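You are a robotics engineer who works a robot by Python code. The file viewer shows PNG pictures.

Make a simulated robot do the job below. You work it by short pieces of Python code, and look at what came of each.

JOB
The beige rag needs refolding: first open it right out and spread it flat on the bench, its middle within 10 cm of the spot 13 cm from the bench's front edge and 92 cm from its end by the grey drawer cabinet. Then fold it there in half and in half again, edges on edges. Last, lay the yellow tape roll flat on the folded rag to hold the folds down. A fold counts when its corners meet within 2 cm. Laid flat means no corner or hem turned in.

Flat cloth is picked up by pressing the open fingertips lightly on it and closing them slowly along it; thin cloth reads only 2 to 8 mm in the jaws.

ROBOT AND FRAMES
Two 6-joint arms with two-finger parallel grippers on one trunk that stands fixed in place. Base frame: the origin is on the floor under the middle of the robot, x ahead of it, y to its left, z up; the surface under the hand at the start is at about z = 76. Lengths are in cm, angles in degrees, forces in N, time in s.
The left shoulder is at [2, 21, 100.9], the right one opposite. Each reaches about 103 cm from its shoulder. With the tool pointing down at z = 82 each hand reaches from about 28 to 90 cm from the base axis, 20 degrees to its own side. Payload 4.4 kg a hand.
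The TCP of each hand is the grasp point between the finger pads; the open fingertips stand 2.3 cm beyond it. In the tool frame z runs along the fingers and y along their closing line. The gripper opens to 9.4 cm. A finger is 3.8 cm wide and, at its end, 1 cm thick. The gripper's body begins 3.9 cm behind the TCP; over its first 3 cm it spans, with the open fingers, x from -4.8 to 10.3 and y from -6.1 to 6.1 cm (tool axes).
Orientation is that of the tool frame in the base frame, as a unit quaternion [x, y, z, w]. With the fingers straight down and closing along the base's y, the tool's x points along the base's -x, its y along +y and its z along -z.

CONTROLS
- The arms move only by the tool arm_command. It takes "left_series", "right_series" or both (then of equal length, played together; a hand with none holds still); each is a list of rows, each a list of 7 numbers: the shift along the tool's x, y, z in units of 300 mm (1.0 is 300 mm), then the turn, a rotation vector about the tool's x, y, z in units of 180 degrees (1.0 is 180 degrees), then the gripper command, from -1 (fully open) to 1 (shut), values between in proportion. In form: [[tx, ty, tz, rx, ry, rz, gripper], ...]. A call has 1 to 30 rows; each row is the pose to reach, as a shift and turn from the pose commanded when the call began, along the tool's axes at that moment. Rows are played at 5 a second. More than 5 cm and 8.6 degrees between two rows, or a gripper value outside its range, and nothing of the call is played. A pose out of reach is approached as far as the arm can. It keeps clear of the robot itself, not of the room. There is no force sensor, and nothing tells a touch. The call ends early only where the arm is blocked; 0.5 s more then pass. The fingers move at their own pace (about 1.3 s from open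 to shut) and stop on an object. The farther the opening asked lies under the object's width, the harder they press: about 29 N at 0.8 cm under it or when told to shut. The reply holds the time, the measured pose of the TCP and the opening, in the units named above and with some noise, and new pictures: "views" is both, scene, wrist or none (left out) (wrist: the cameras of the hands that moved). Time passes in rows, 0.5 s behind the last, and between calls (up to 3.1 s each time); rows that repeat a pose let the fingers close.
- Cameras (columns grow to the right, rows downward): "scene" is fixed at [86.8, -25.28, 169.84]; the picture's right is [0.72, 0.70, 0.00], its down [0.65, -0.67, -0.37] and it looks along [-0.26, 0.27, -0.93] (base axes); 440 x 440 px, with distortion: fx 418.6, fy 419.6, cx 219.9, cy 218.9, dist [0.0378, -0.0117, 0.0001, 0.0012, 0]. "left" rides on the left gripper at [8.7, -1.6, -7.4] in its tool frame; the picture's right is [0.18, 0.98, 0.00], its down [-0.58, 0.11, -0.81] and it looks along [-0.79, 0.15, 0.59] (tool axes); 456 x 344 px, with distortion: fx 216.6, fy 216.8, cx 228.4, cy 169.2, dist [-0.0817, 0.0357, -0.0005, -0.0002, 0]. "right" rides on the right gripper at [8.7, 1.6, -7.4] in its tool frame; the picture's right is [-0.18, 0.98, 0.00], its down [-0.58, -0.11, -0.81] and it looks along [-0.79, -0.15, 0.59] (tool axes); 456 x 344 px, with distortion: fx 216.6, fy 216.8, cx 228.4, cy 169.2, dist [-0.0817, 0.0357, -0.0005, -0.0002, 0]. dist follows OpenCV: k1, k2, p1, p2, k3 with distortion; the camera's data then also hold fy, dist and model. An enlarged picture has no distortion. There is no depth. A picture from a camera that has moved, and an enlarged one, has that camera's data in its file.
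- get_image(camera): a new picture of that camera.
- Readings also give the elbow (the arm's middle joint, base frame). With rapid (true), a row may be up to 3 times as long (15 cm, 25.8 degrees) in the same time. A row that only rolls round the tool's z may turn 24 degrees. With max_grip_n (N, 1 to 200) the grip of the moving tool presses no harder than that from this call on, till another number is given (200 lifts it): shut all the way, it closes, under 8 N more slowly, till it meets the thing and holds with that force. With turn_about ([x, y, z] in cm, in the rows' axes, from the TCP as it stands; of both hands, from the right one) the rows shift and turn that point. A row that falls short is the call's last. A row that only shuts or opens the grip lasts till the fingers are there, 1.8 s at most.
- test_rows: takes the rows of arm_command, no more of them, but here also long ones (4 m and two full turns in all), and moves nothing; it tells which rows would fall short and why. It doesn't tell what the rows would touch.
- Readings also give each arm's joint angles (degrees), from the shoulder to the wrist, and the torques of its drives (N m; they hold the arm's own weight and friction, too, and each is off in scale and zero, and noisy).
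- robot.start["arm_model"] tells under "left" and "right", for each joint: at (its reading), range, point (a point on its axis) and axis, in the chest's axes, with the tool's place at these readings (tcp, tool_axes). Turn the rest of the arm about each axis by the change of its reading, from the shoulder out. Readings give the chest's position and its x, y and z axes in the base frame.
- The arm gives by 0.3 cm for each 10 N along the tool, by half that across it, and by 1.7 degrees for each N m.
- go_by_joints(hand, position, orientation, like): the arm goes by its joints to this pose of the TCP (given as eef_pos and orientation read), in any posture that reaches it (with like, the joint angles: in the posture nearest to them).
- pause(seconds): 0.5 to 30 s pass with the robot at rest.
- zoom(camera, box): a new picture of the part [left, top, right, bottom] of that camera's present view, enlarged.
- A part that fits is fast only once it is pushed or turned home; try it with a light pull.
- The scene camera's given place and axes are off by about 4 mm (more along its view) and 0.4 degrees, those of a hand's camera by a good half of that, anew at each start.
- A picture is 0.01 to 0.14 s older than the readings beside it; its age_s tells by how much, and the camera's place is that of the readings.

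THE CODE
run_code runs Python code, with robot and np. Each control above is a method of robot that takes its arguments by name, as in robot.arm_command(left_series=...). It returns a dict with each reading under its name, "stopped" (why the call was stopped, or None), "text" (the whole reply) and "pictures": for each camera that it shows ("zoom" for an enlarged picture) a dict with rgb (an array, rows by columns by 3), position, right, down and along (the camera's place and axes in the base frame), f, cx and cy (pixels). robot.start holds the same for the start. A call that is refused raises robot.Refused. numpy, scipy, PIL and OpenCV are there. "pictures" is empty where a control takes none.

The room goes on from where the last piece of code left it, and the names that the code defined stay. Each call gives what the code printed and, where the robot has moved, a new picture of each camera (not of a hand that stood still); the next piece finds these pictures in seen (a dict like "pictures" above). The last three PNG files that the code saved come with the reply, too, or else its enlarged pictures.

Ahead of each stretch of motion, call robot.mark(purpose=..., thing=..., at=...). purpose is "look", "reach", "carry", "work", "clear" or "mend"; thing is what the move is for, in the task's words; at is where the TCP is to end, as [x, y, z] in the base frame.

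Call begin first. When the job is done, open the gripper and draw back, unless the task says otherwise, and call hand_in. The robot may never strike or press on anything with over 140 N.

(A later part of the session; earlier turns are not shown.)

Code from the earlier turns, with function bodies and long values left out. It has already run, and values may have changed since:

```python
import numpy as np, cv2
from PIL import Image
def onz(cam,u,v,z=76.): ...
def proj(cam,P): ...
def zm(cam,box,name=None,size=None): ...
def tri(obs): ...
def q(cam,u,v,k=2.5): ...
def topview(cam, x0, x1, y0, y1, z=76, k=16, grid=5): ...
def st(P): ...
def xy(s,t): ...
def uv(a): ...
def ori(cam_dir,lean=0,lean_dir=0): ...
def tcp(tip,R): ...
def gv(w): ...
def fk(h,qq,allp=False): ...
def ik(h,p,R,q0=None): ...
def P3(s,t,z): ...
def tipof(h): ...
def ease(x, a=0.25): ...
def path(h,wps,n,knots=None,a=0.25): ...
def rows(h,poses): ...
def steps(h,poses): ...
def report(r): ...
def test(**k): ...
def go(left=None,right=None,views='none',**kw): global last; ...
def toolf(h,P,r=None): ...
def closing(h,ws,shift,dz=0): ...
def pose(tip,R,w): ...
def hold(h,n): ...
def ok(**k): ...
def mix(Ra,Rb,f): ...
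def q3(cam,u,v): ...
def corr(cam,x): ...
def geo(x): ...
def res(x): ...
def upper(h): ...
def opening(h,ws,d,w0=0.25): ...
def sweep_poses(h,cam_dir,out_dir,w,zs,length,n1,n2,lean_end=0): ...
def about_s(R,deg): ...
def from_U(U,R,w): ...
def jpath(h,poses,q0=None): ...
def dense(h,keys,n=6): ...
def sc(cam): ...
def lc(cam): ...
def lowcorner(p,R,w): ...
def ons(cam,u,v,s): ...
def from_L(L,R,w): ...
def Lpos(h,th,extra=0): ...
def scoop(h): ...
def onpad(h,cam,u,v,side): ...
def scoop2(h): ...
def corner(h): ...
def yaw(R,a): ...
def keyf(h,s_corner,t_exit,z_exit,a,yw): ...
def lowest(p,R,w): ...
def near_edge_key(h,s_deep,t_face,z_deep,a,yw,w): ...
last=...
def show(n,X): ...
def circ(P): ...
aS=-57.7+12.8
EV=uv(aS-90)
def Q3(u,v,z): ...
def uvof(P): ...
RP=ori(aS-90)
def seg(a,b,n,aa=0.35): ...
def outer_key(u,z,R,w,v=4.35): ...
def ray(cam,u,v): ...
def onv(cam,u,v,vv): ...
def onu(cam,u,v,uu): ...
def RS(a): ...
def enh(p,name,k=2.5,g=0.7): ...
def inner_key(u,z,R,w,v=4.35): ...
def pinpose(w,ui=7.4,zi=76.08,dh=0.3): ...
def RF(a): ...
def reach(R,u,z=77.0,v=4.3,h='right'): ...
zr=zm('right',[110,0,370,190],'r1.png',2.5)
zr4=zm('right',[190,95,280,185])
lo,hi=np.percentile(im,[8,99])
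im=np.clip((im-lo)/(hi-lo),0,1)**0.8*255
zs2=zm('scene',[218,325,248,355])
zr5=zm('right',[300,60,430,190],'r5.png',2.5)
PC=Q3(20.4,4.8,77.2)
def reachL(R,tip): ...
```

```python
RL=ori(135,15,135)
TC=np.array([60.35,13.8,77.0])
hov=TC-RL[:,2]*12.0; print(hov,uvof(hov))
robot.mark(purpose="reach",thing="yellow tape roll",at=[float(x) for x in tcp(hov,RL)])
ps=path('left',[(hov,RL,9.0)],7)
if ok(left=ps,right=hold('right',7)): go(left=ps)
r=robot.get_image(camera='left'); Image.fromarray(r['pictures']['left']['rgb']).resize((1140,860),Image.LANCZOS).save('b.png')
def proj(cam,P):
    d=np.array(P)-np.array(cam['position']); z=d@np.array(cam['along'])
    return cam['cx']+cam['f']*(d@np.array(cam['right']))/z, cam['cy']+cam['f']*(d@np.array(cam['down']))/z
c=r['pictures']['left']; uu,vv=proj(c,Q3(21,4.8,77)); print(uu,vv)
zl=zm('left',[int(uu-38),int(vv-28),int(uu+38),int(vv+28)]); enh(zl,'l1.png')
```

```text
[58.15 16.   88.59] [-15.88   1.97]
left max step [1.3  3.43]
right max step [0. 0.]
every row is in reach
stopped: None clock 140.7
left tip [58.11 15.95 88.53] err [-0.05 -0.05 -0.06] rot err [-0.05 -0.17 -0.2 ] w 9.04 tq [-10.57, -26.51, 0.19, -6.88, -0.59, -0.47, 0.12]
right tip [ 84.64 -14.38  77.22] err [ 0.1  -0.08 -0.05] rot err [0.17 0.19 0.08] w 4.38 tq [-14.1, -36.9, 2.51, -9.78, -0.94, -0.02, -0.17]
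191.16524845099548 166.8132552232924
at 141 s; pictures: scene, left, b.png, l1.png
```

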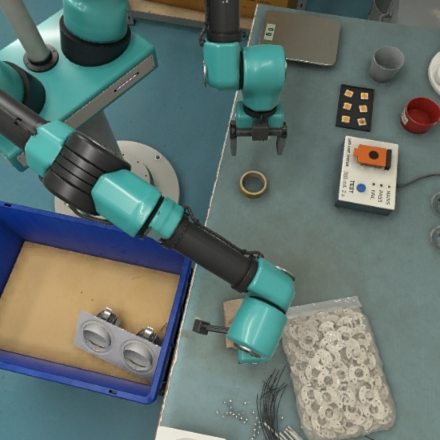

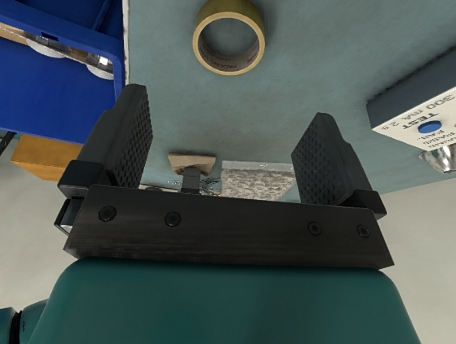

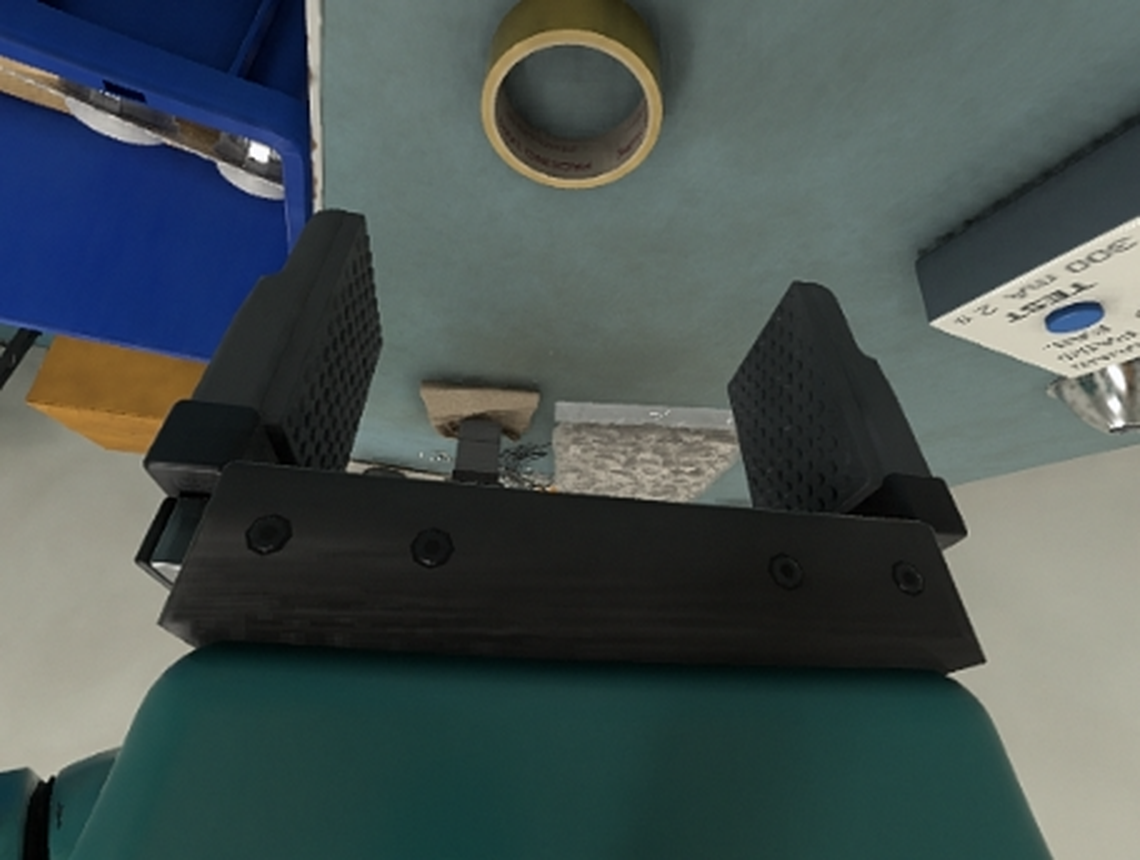

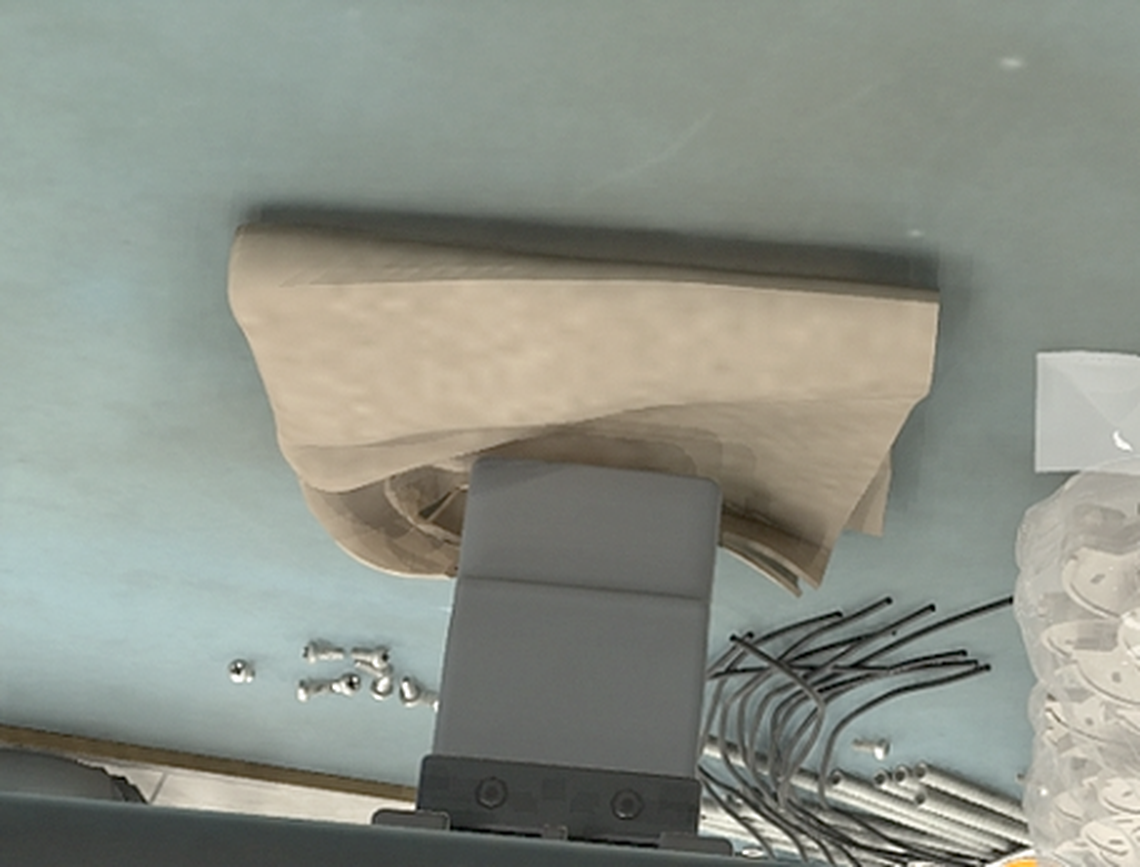

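```python
zr=zm('right',[110,0,370,190],'r1.png',2.5)
L=lc(zl)
for nm,a,b in [('outer far',(820,588),(585,765)),('inner far',(800,597),(580,768))]:
    X,e=tri([q(L,*a),q(zr,*b)]); print(nm,np.round(uvof(X),2),round(X[2],2),e)
print('base far corner',np.round(uvof(onz(*q(L,882,535),76.08)),2))
X,e=tri([q(L,1038,352),q(zr,917,736)]); print('bag lip',np.round(uvof(X),2),round(X[2],2),e)
for nm,p,uu in [('finger corner far',(720,482),21.1),('finger near',(475,460),21.1),('fold far',(940,298),14.8),('loop top far',(930,395),16.4),('near',(232,260),15.8),('near roll',(350,555),23.2),('near',(300,480),21)]:
    print(nm,np.round(onu(*q(L,*p),uu),2))
```

```text
outer far [23.87  0.82] 77.97 [0.15, 0.15]
inner far [23.92  1.11] 78.18 [0.1, 0.1]
base far corner [26.54 -0.41]
bag lip [17.58 -1.82] 76.15 [0.06, 0.06]
finger corner far [21.1   2.6  77.48]
finger near [21.1   6.39 77.54]
fold far [14.8  -0.08 76.76]
loop top far [16.4  -0.18 77.58]
near [15.8   9.72 76.96]
near roll [23.2   8.26 78.58]
near [21.    8.96 78.2 ]
at 141 s; pictures: r1.png
```

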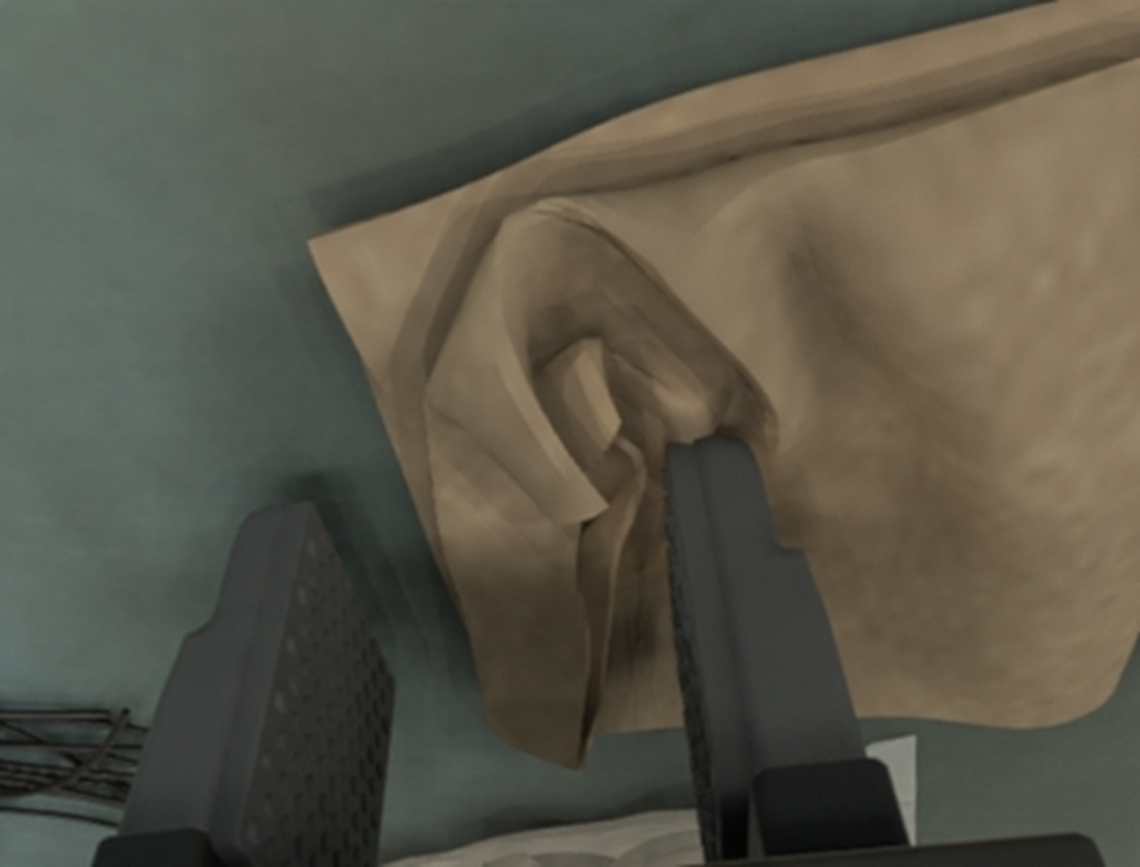

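```python
keys=[(22.4,77.27,1,4.4,4.85),(22.9,77.35,2,4.4,4.95),(23.45,77.62,4,4.0,5.05),(24.0,77.8,5,4.0,5.15),(24.5,77.75,7,3.6,5.2)]
ps=[outer_key(u,z,RS(a),w,v=v) for u,z,a,w,v in keys]
robot.mark(purpose="work",thing="beige rag",at=[float(x) for x in outer_key(25.6,76.9,RS(10),3.2,v=5.2)[0]])
if ok(right=ps): go(right=ps)
zr=zm('right',[160,0,420,190],'r1.png',2.5)
zl=zm('left',[153,138,229,194]); enh(zl,'l1.png')
zs=zm('scene',[210,285,290,365],'s1.png',2)
```

```text
right max step [0.56 2.  ]
every row is in reach
stopped: None clock 142.2
left tip [58.13 15.94 88.53] err [-0.03 -0.06 -0.06] rot err [-0.05 -0.17 -0.2 ] w 9.04 tq [-9.97, -27.05, 0.08, -6.84, -0.6, -0.34, 0.12]
right tip [ 85.75 -15.98  77.96] err [ 0.02  0.08 -0.01] rot err [-0.17  0.23 -0.  ] w 3.55 tq [-13.98, -35.86, 3.04, -9.38, -1.0, -0.03, -0.22]
at 142 s; pictures: scene, right, r1.png, l1.png, s1.png
```

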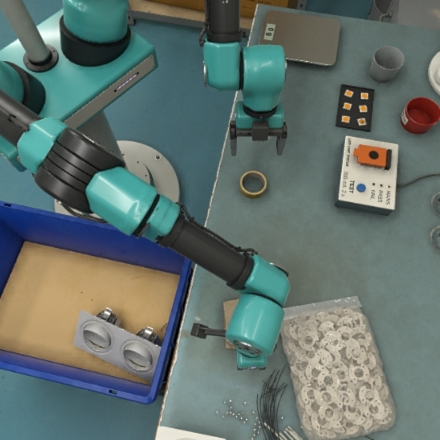

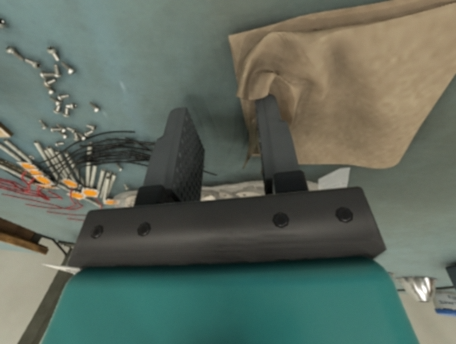

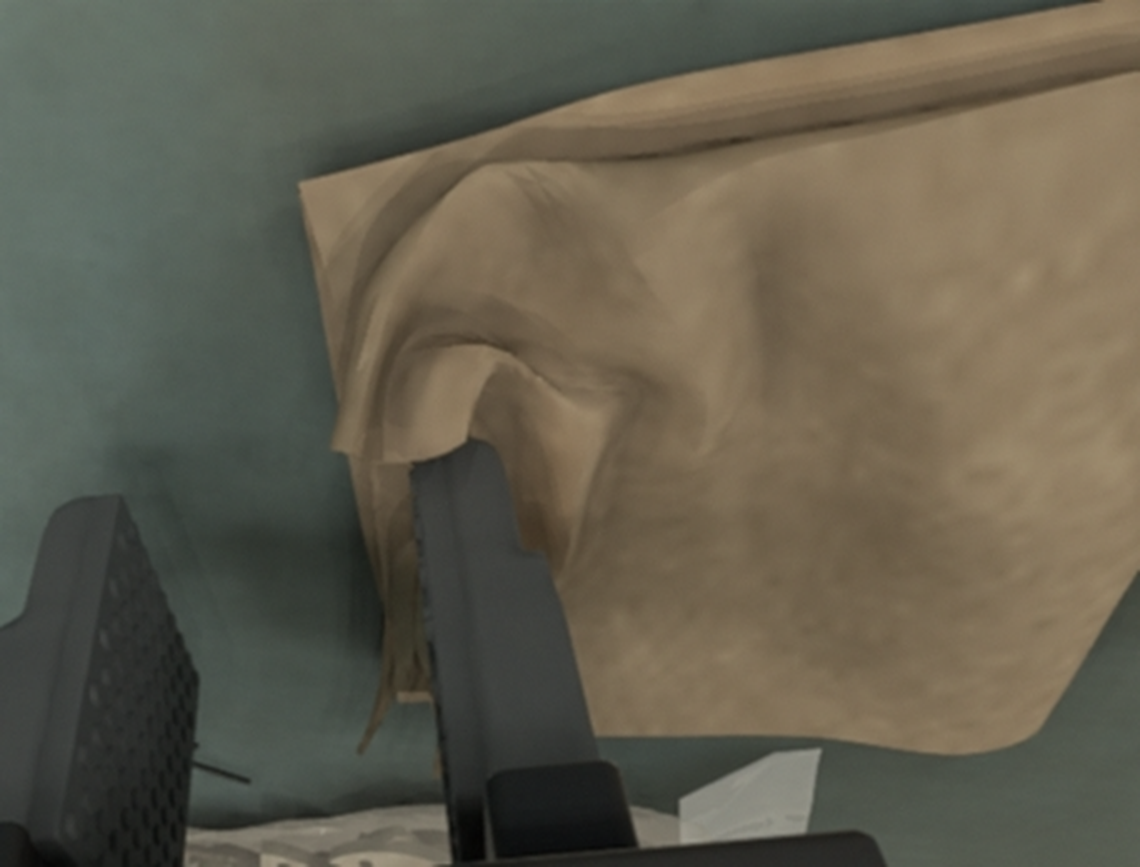

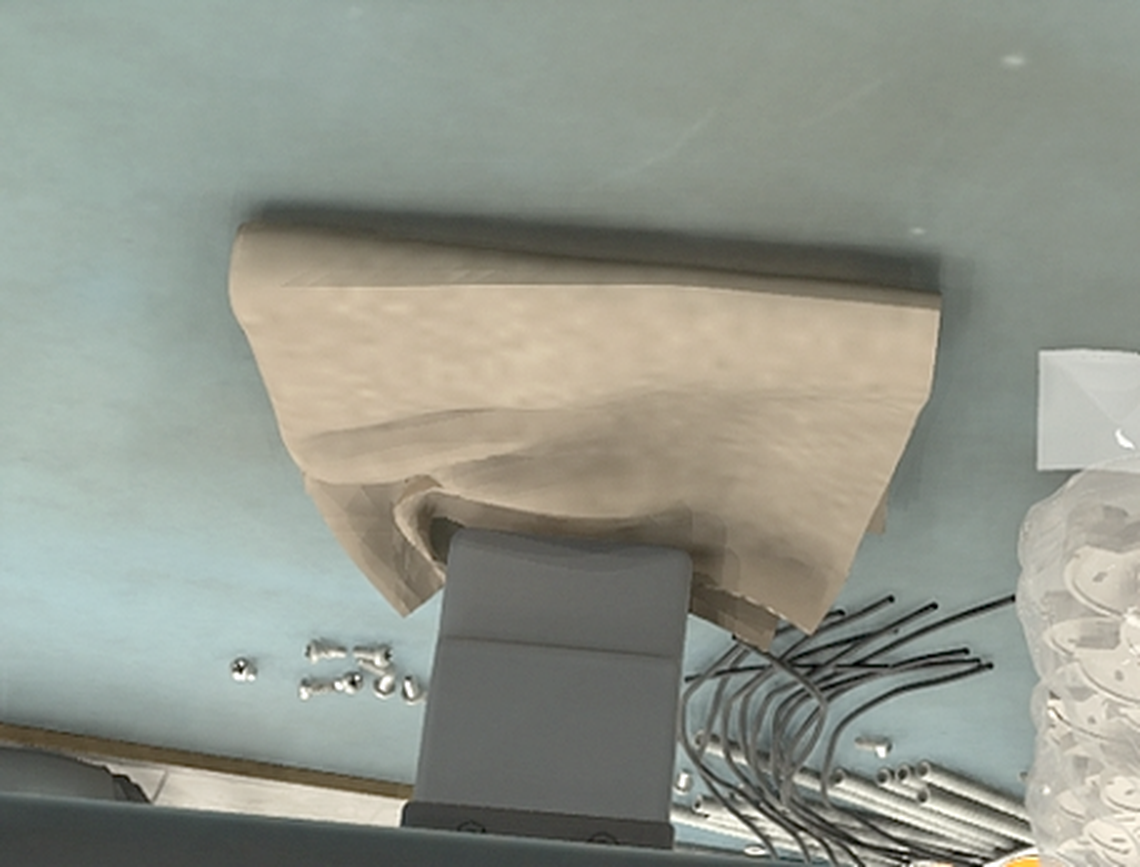

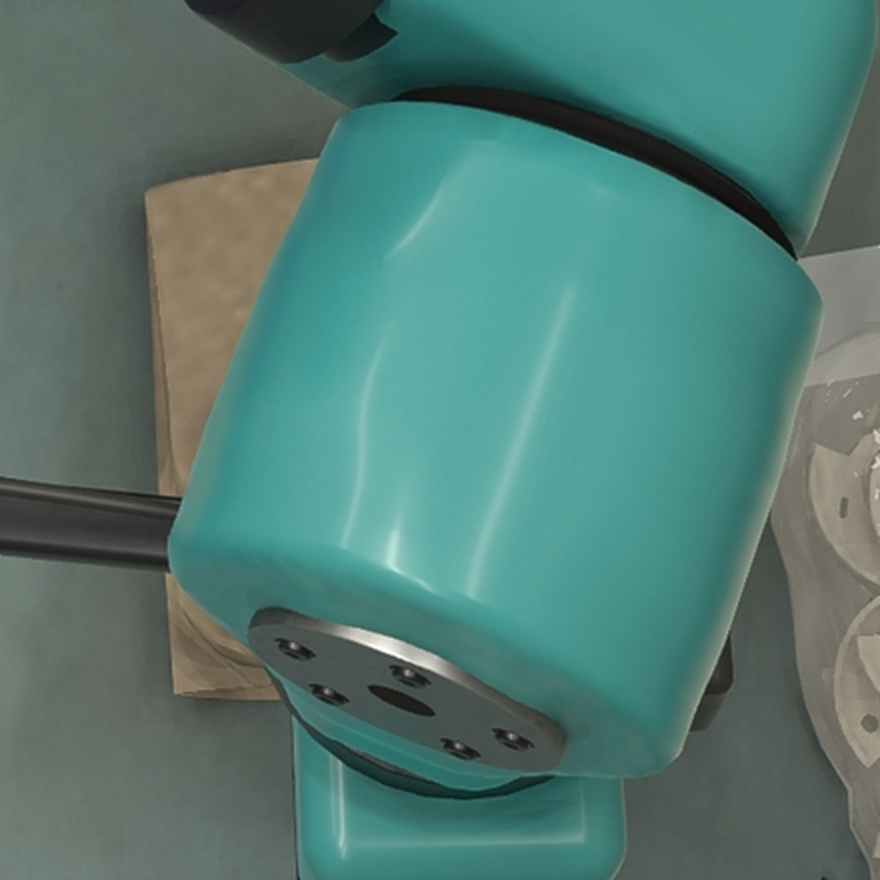

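```python
keys=[(24.95,77.68,8,3.6,5.3),(25.45,77.5,9,3.2,5.45),(25.9,77.25,10,3.2,5.6),(26.25,77.05,10,3.2,5.7),(26.4,76.95,10,3.2,5.7)]
ps=[outer_key(u,z,RS(a),w,v=v) for u,z,a,w,v in keys]
if ok(right=ps): go(right=ps)
zr=zm('right',[160,0,420,190],'r1.png',2.5)
zl=zm('left',[153,138,229,194]); enh(zl,'l1.png')
zs=zm('scene',[210,285,290,365],'s1.png',2)
```

```text
right max step [0.49 1.  ]
every row is in reach
stopped: None clock 143.4
left tip [58.13 15.94 88.53] err [-0.03 -0.06 -0.06] rot err [-0.05 -0.17 -0.2 ] w 9.04 tq [-10.14, -26.91, 0.13, -6.88, -0.51, -0.37, 0.04]
right tip [ 86.72 -17.66  77.25] err [ 0.14 -0.06  0.03] rot err [0.18 0.   0.01] w 3.15 tq [-14.15, -35.43, 2.52, -9.97, -0.96, 0.05, -0.25]
at 143 s; pictures: scene, right, r1.png, l1.png, s1.png
```

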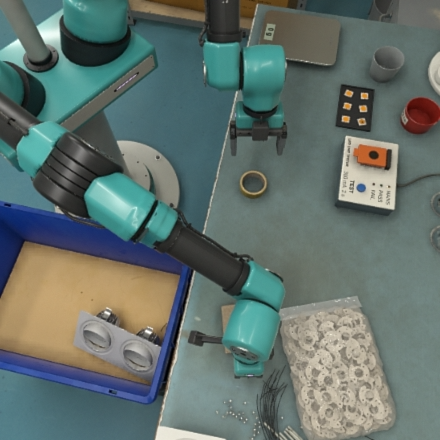

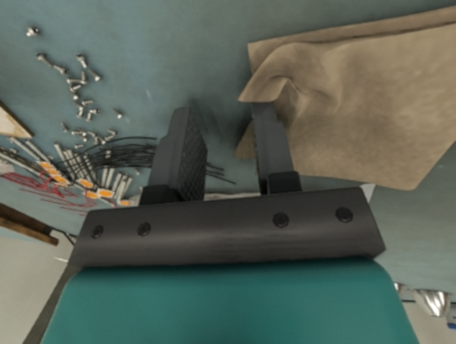

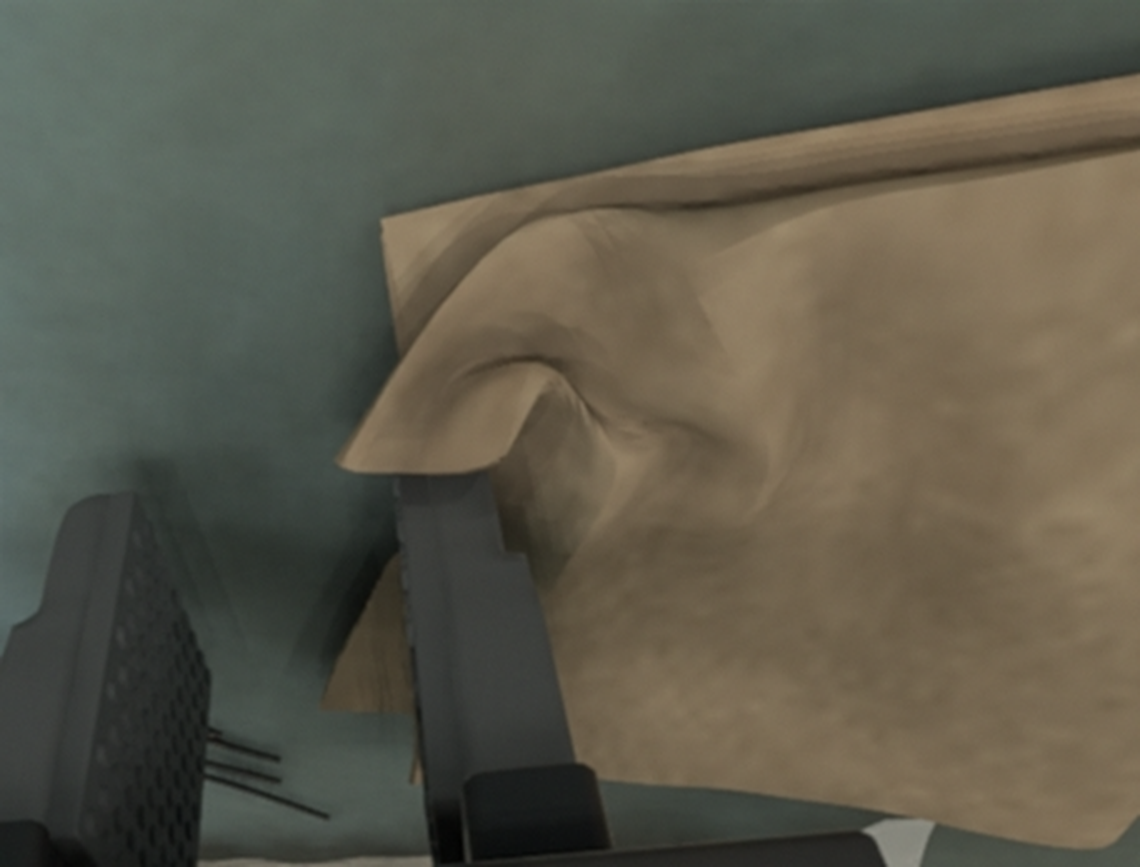

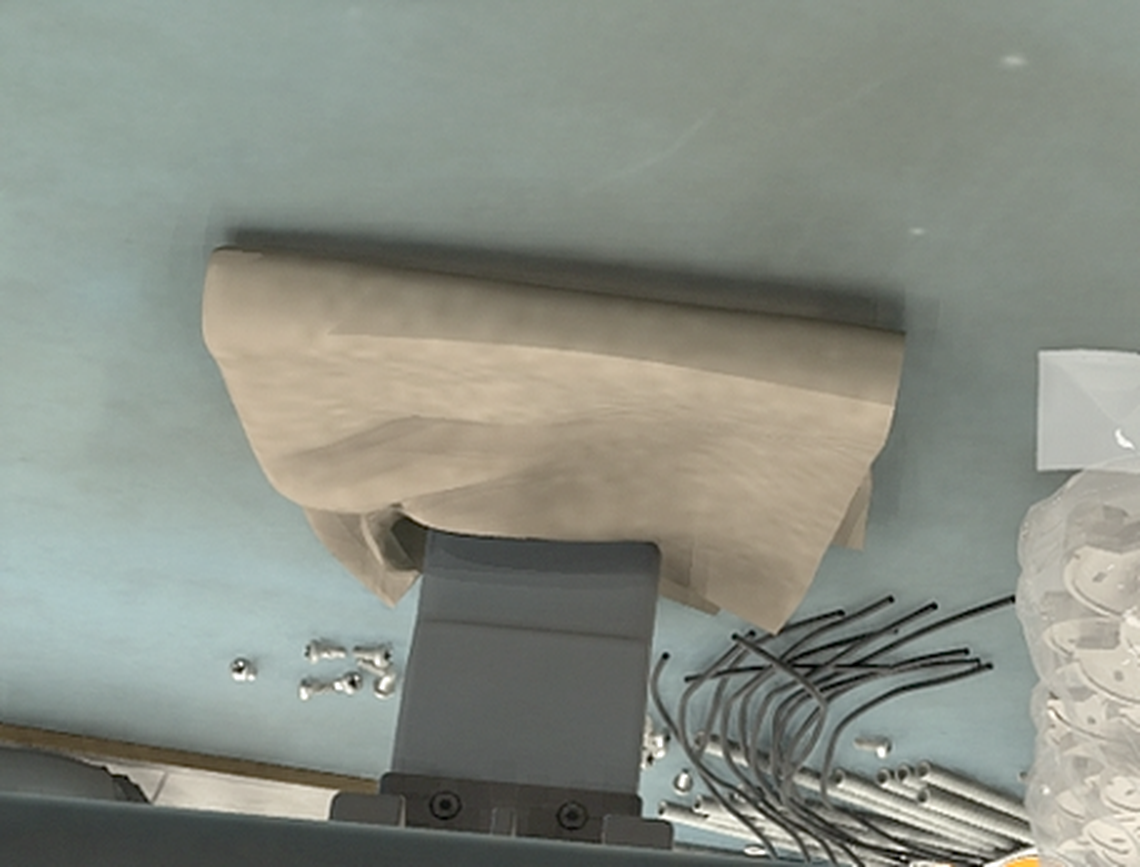

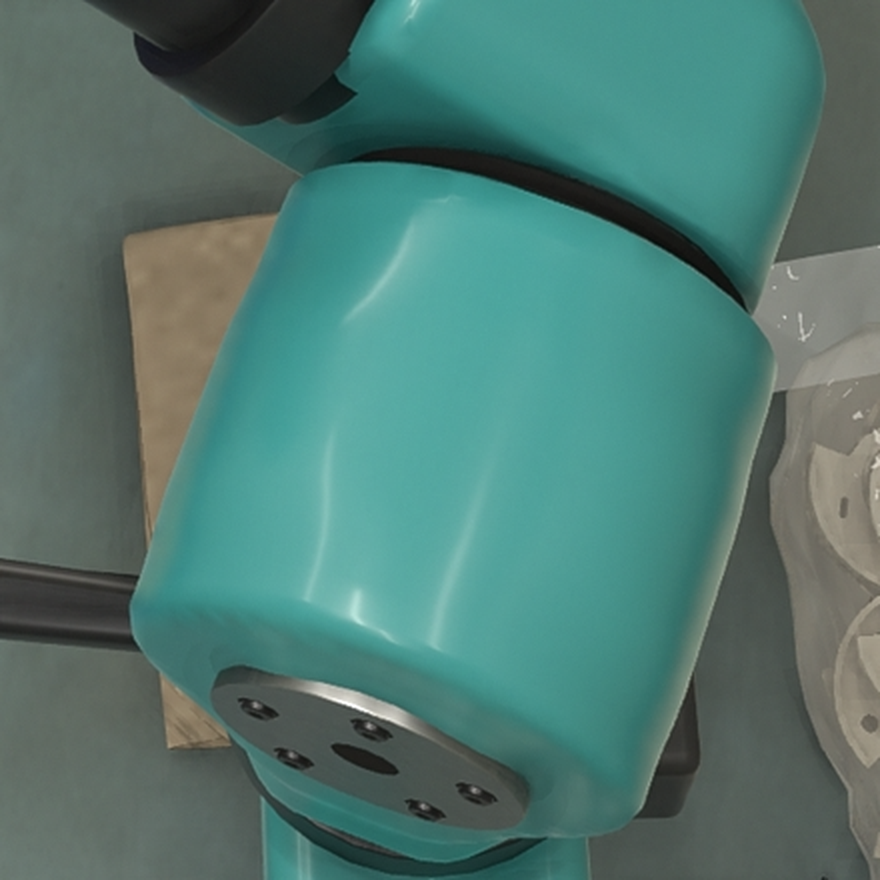

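```python
robot.mark(purpose="clear",thing="beige rag",at=[float(x) for x in tcp(Q3(26.2,5.5,80.6),RS(10))])
c0=tipof('right')
ps=path('right',[(c0+[0,0,1.6],RS(10),3.2),(Q3(27.3,5.6,80.2),RS(10),4.5),(Q3(26.2,5.5,80.8),RS(10),7.5)],7)
if ok(right=ps): go(right=ps)
zr=zm('right',[150,0,400,180],'r1.png',2.5)
zl=zm('left',[153,138,229,194]); enh(zl,'l1.png')
zs=zm('scene',[210,290,290,370],'s1.png',2)
```

```text
right max step [0.88 0.  ]
every row is in reach
stopped: None clock 145.0
left tip [58.13 15.94 88.53] err [-0.03 -0.06 -0.06] rot err [-0.05 -0.17 -0.2 ] w 9.04 tq [-9.9, -26.99, 0.13, -6.5, -0.66, -0.34, 0.16]
right tip [ 85.56 -16.27  80.72] err [ 0.09 -0.07 -0.08] rot err [0.18 0.   0.01] w 7.48 tq [-14.07, -35.46, 2.57, -10.21, -1.1, -0.02, -0.23]
at 145 s; pictures: scene, right, r1.png, l1.png, s1.png
```

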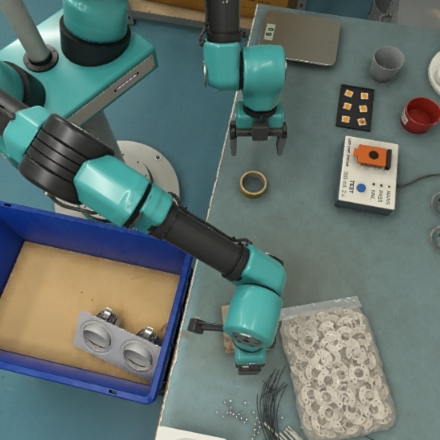

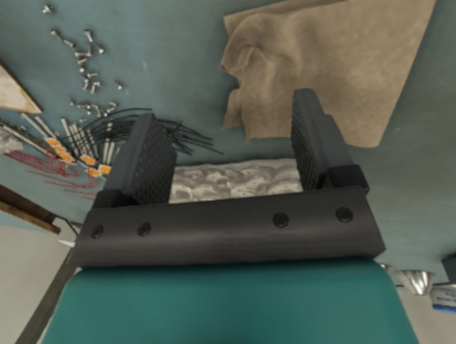

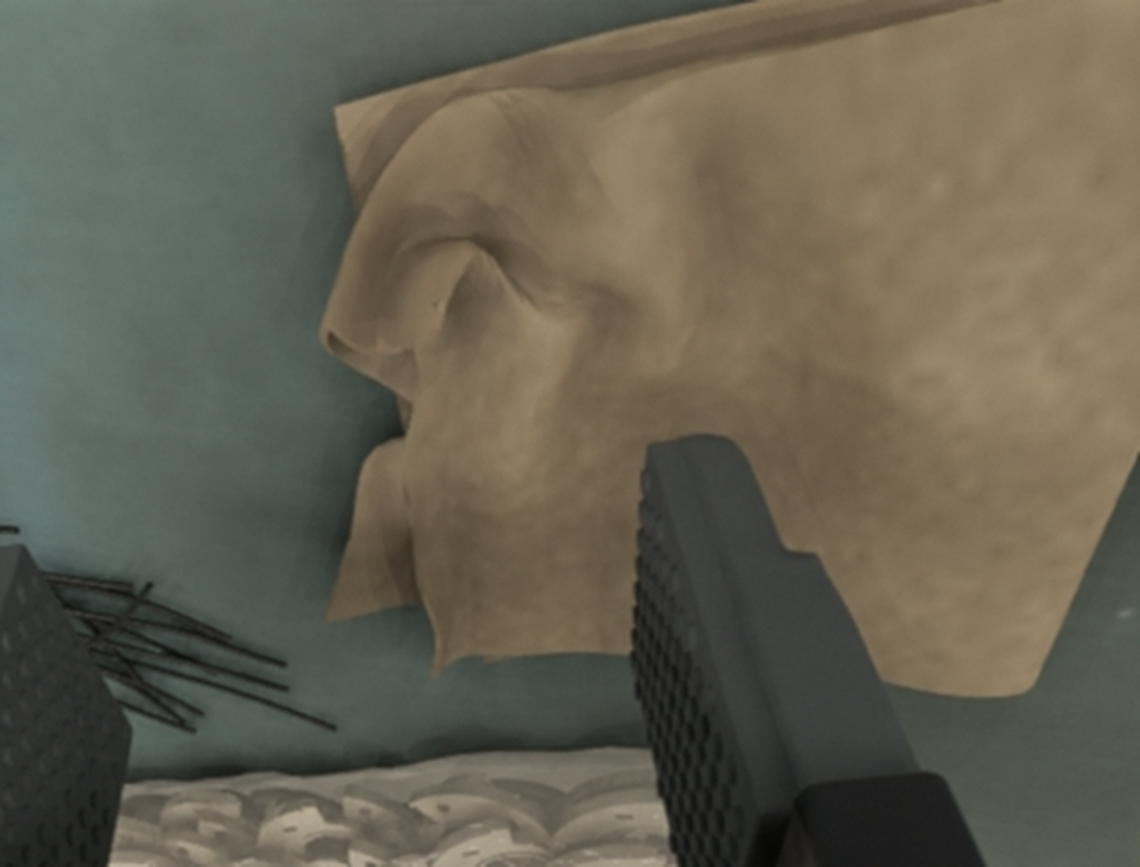

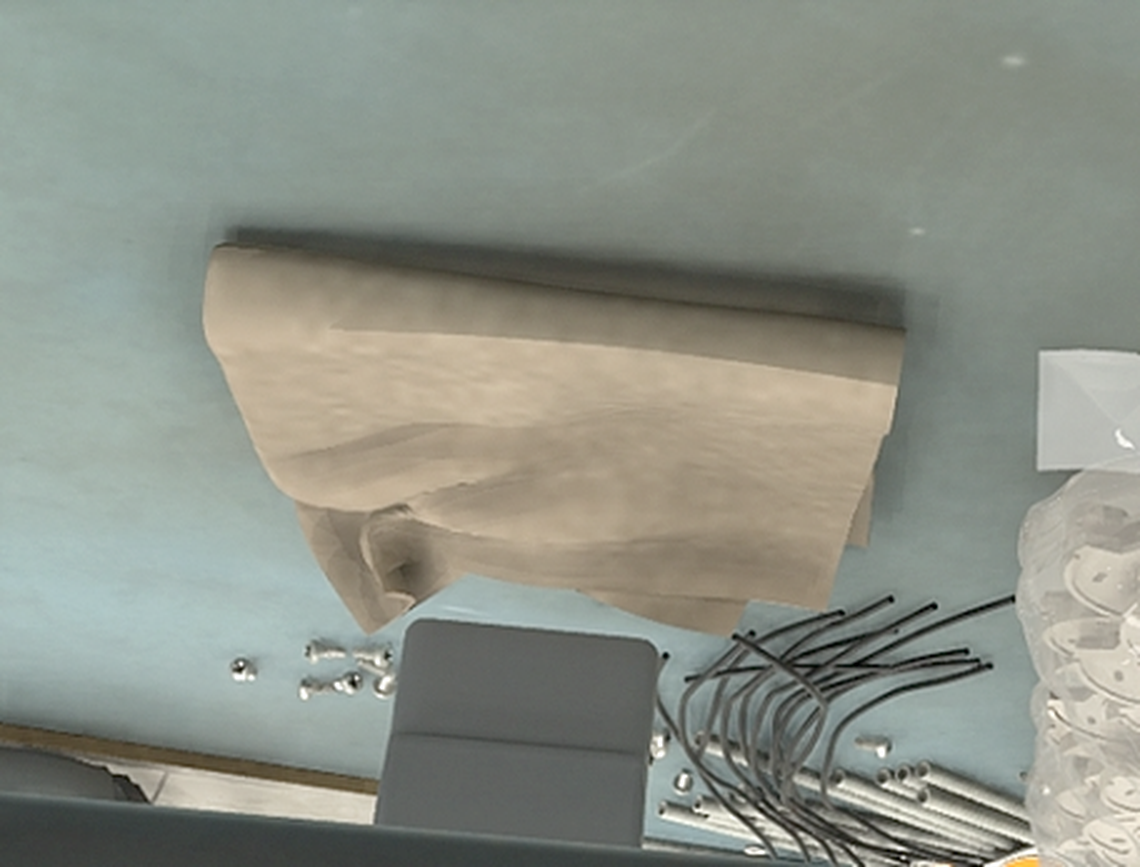

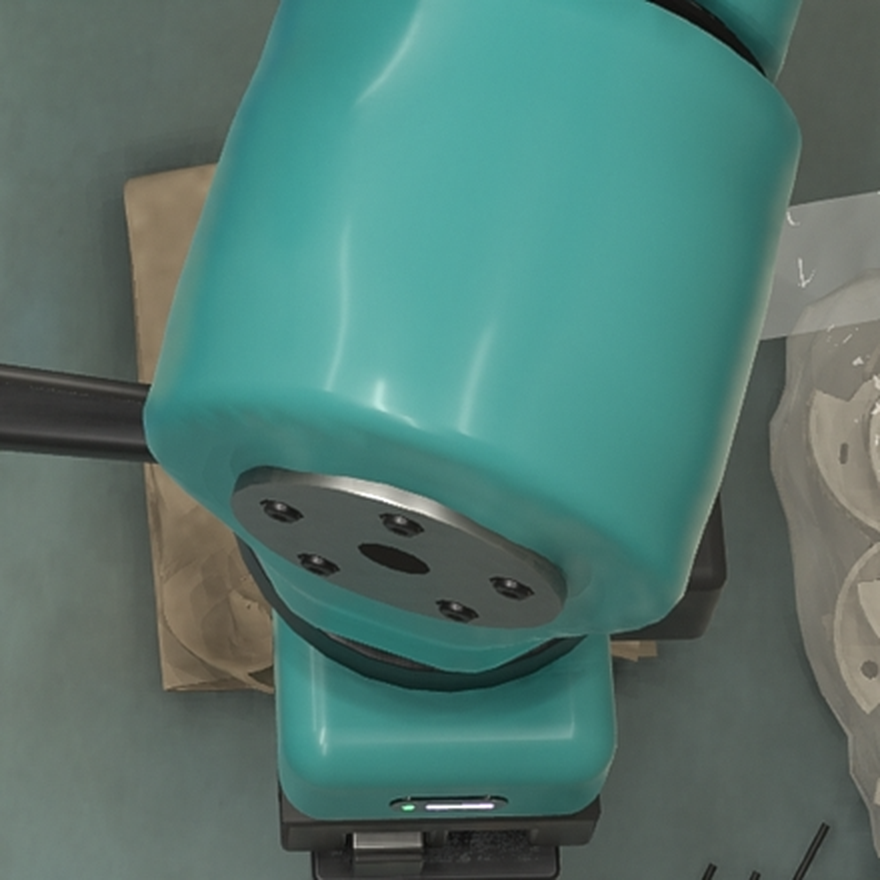

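```python
def lc2(cam):
    c=lc(cam); c['position']=np.array(c['position'])+0.3*EV+np.array([0,0,-0.27]); return c
L=lc2(zl)
for nm,a,b in [('inner far',(735,636),(326,620)),('outer far',(825,611),(436,677)),('gusset inner',(372,633),(322,332)),('gusset mid?',(410,598),(412,352)),('gusset outer?',(375,515),(480,250))]:
    X,e=tri([q(L,*a),q(zr,*b)]); print(nm,np.round(uvof(X),2),round(X[2],2),e)
print('base far corner L',np.round(uvof(onz(*q(L,868,547),76.08)),2))
print('base far? R',np.round(uvof(onz(*q(zr,490,661),76.2)),2))
print('base near corner R',np.round(uvof(onz(*q(zr,334,107),76.25)),2))
for p in [(163,689),(657,657),(640,658),(126,185)]:
    print('scene',p,np.round(uvof(onz(*q(sc(zs),*p,k=2),76.15)),2))
zr2=zm('right',[205,5,285,95]); enh(zr2,'r2.png')
zr3=zm('right',[205,75,285,150]); enh(zr3,'r3.png')
zs2=zm('scene',[220,325,280,360]); enh(zs2,'s2.png')
```

```text
inner far [27.95  2.24] 77.52 [0.05, 0.05]
outer far [26.03  0.78] 77.58 [0.08, 0.08]
gusset inner [26.47  8.29] 78.6 [0.09, 0.09]
gusset mid? [25.45  7.69] 78.23 [0.06, 0.06]
gusset outer? [24.62  8.37] 77.13 [0.06, 0.06]
base far corner L [26.54  0.16]
base far? R [25.21 -0.35]
base near corner R [26.44  9.82]
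scene (163, 689) [26.43  9.77]
scene (657, 657) [25.97  0.13]
scene (640, 658) [25.99  0.46]
scene (126, 185) [16.68 10.34]
at 145 s; pictures: r2.png, r3.png, s2.png
```

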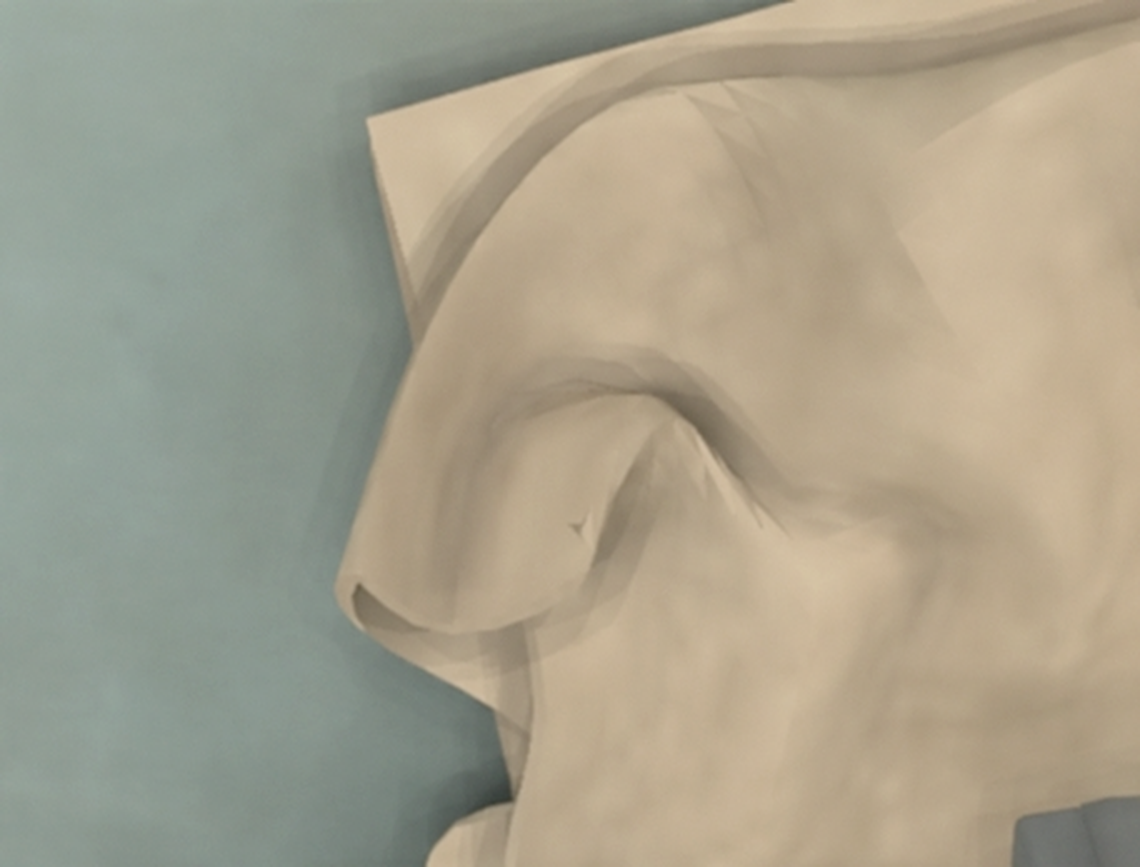

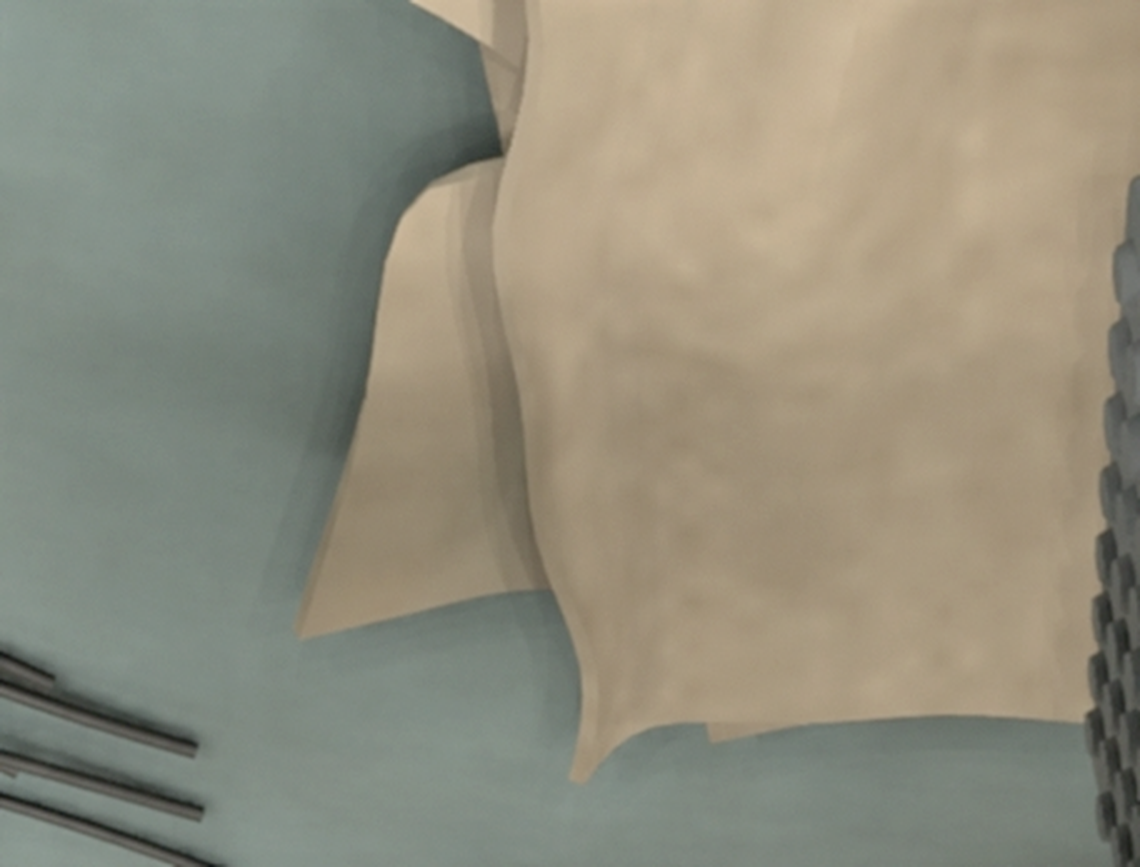

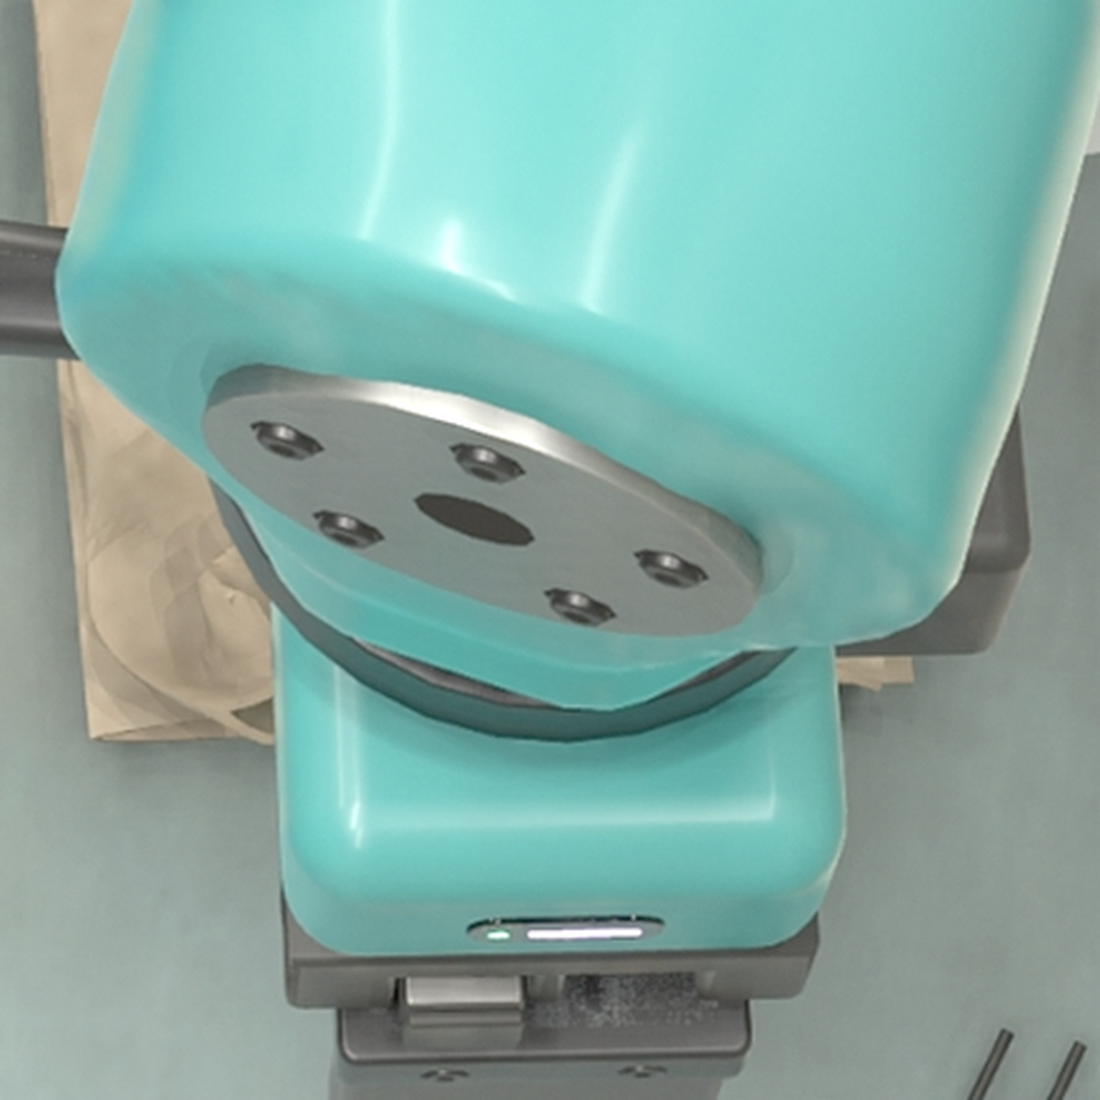

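```python
RE=ori(aS,8,aS+180)
tgt=Q3(27.0,5.3,80.6)
robot.mark(purpose="mend",thing="beige rag",at=[float(x) for x in tcp(tgt,RE)])
ps=path('right',[(tgt,RE,7.5)],14)
if ok(right=ps,left=hold('left',14)): go(right=ps)
print(last['right_joints'] if 'right_joints' in last else [k for k in last])
r=robot.get_image(camera='right'); c=r['pictures']['right']; uu,vv=proj(c,Q3(25,5,77)); print(uu,vv)
zr=zm('right',[int(uu-100),max(0,int(vv-75)),int(uu+100),max(0,int(vv-75))+150]); enh(zr,'r1.png')
zs=zm('scene',[210,290,290,370],'s1.png',2)
```

```text
right max step [0.09 8.57]
left max step [0. 0.]
every row is in reach
stopped: None clock 148.0
left tip [58.13 15.94 88.53] err [-0.03 -0.06 -0.06] rot err [-0.05 -0.17 -0.2 ] w 9.04 tq [-10.17, -26.94, 0.14, -6.46, -0.47, -0.36, 0.07]
right tip [ 86.3  -16.78  80.61] err [ 0.12 -0.14  0.01] rot err [ 0.01 -0.2  -0.14] w 7.48 tq [-14.39, -36.36, 2.44, -10.02, -0.99, 0.02, -0.14]
['stopped', 'text', 'clock', 'left_eef_pos', 'left_orientation', 'left_grip_width', 'left_joint angles', 'left_joint torques', 'left_elbow', 'right_eef_pos', 'right_orientation', 'right_grip_width', 'right_joint angles', 'right_joint torques', 'right_elbow', "right joints allow a turn about the tool's z of", 'chest position', 'chest axes', 'pictures']
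230.89549547162179 121.80322751336003
at 148 s; pictures: scene, right, r1.png, s1.png
```

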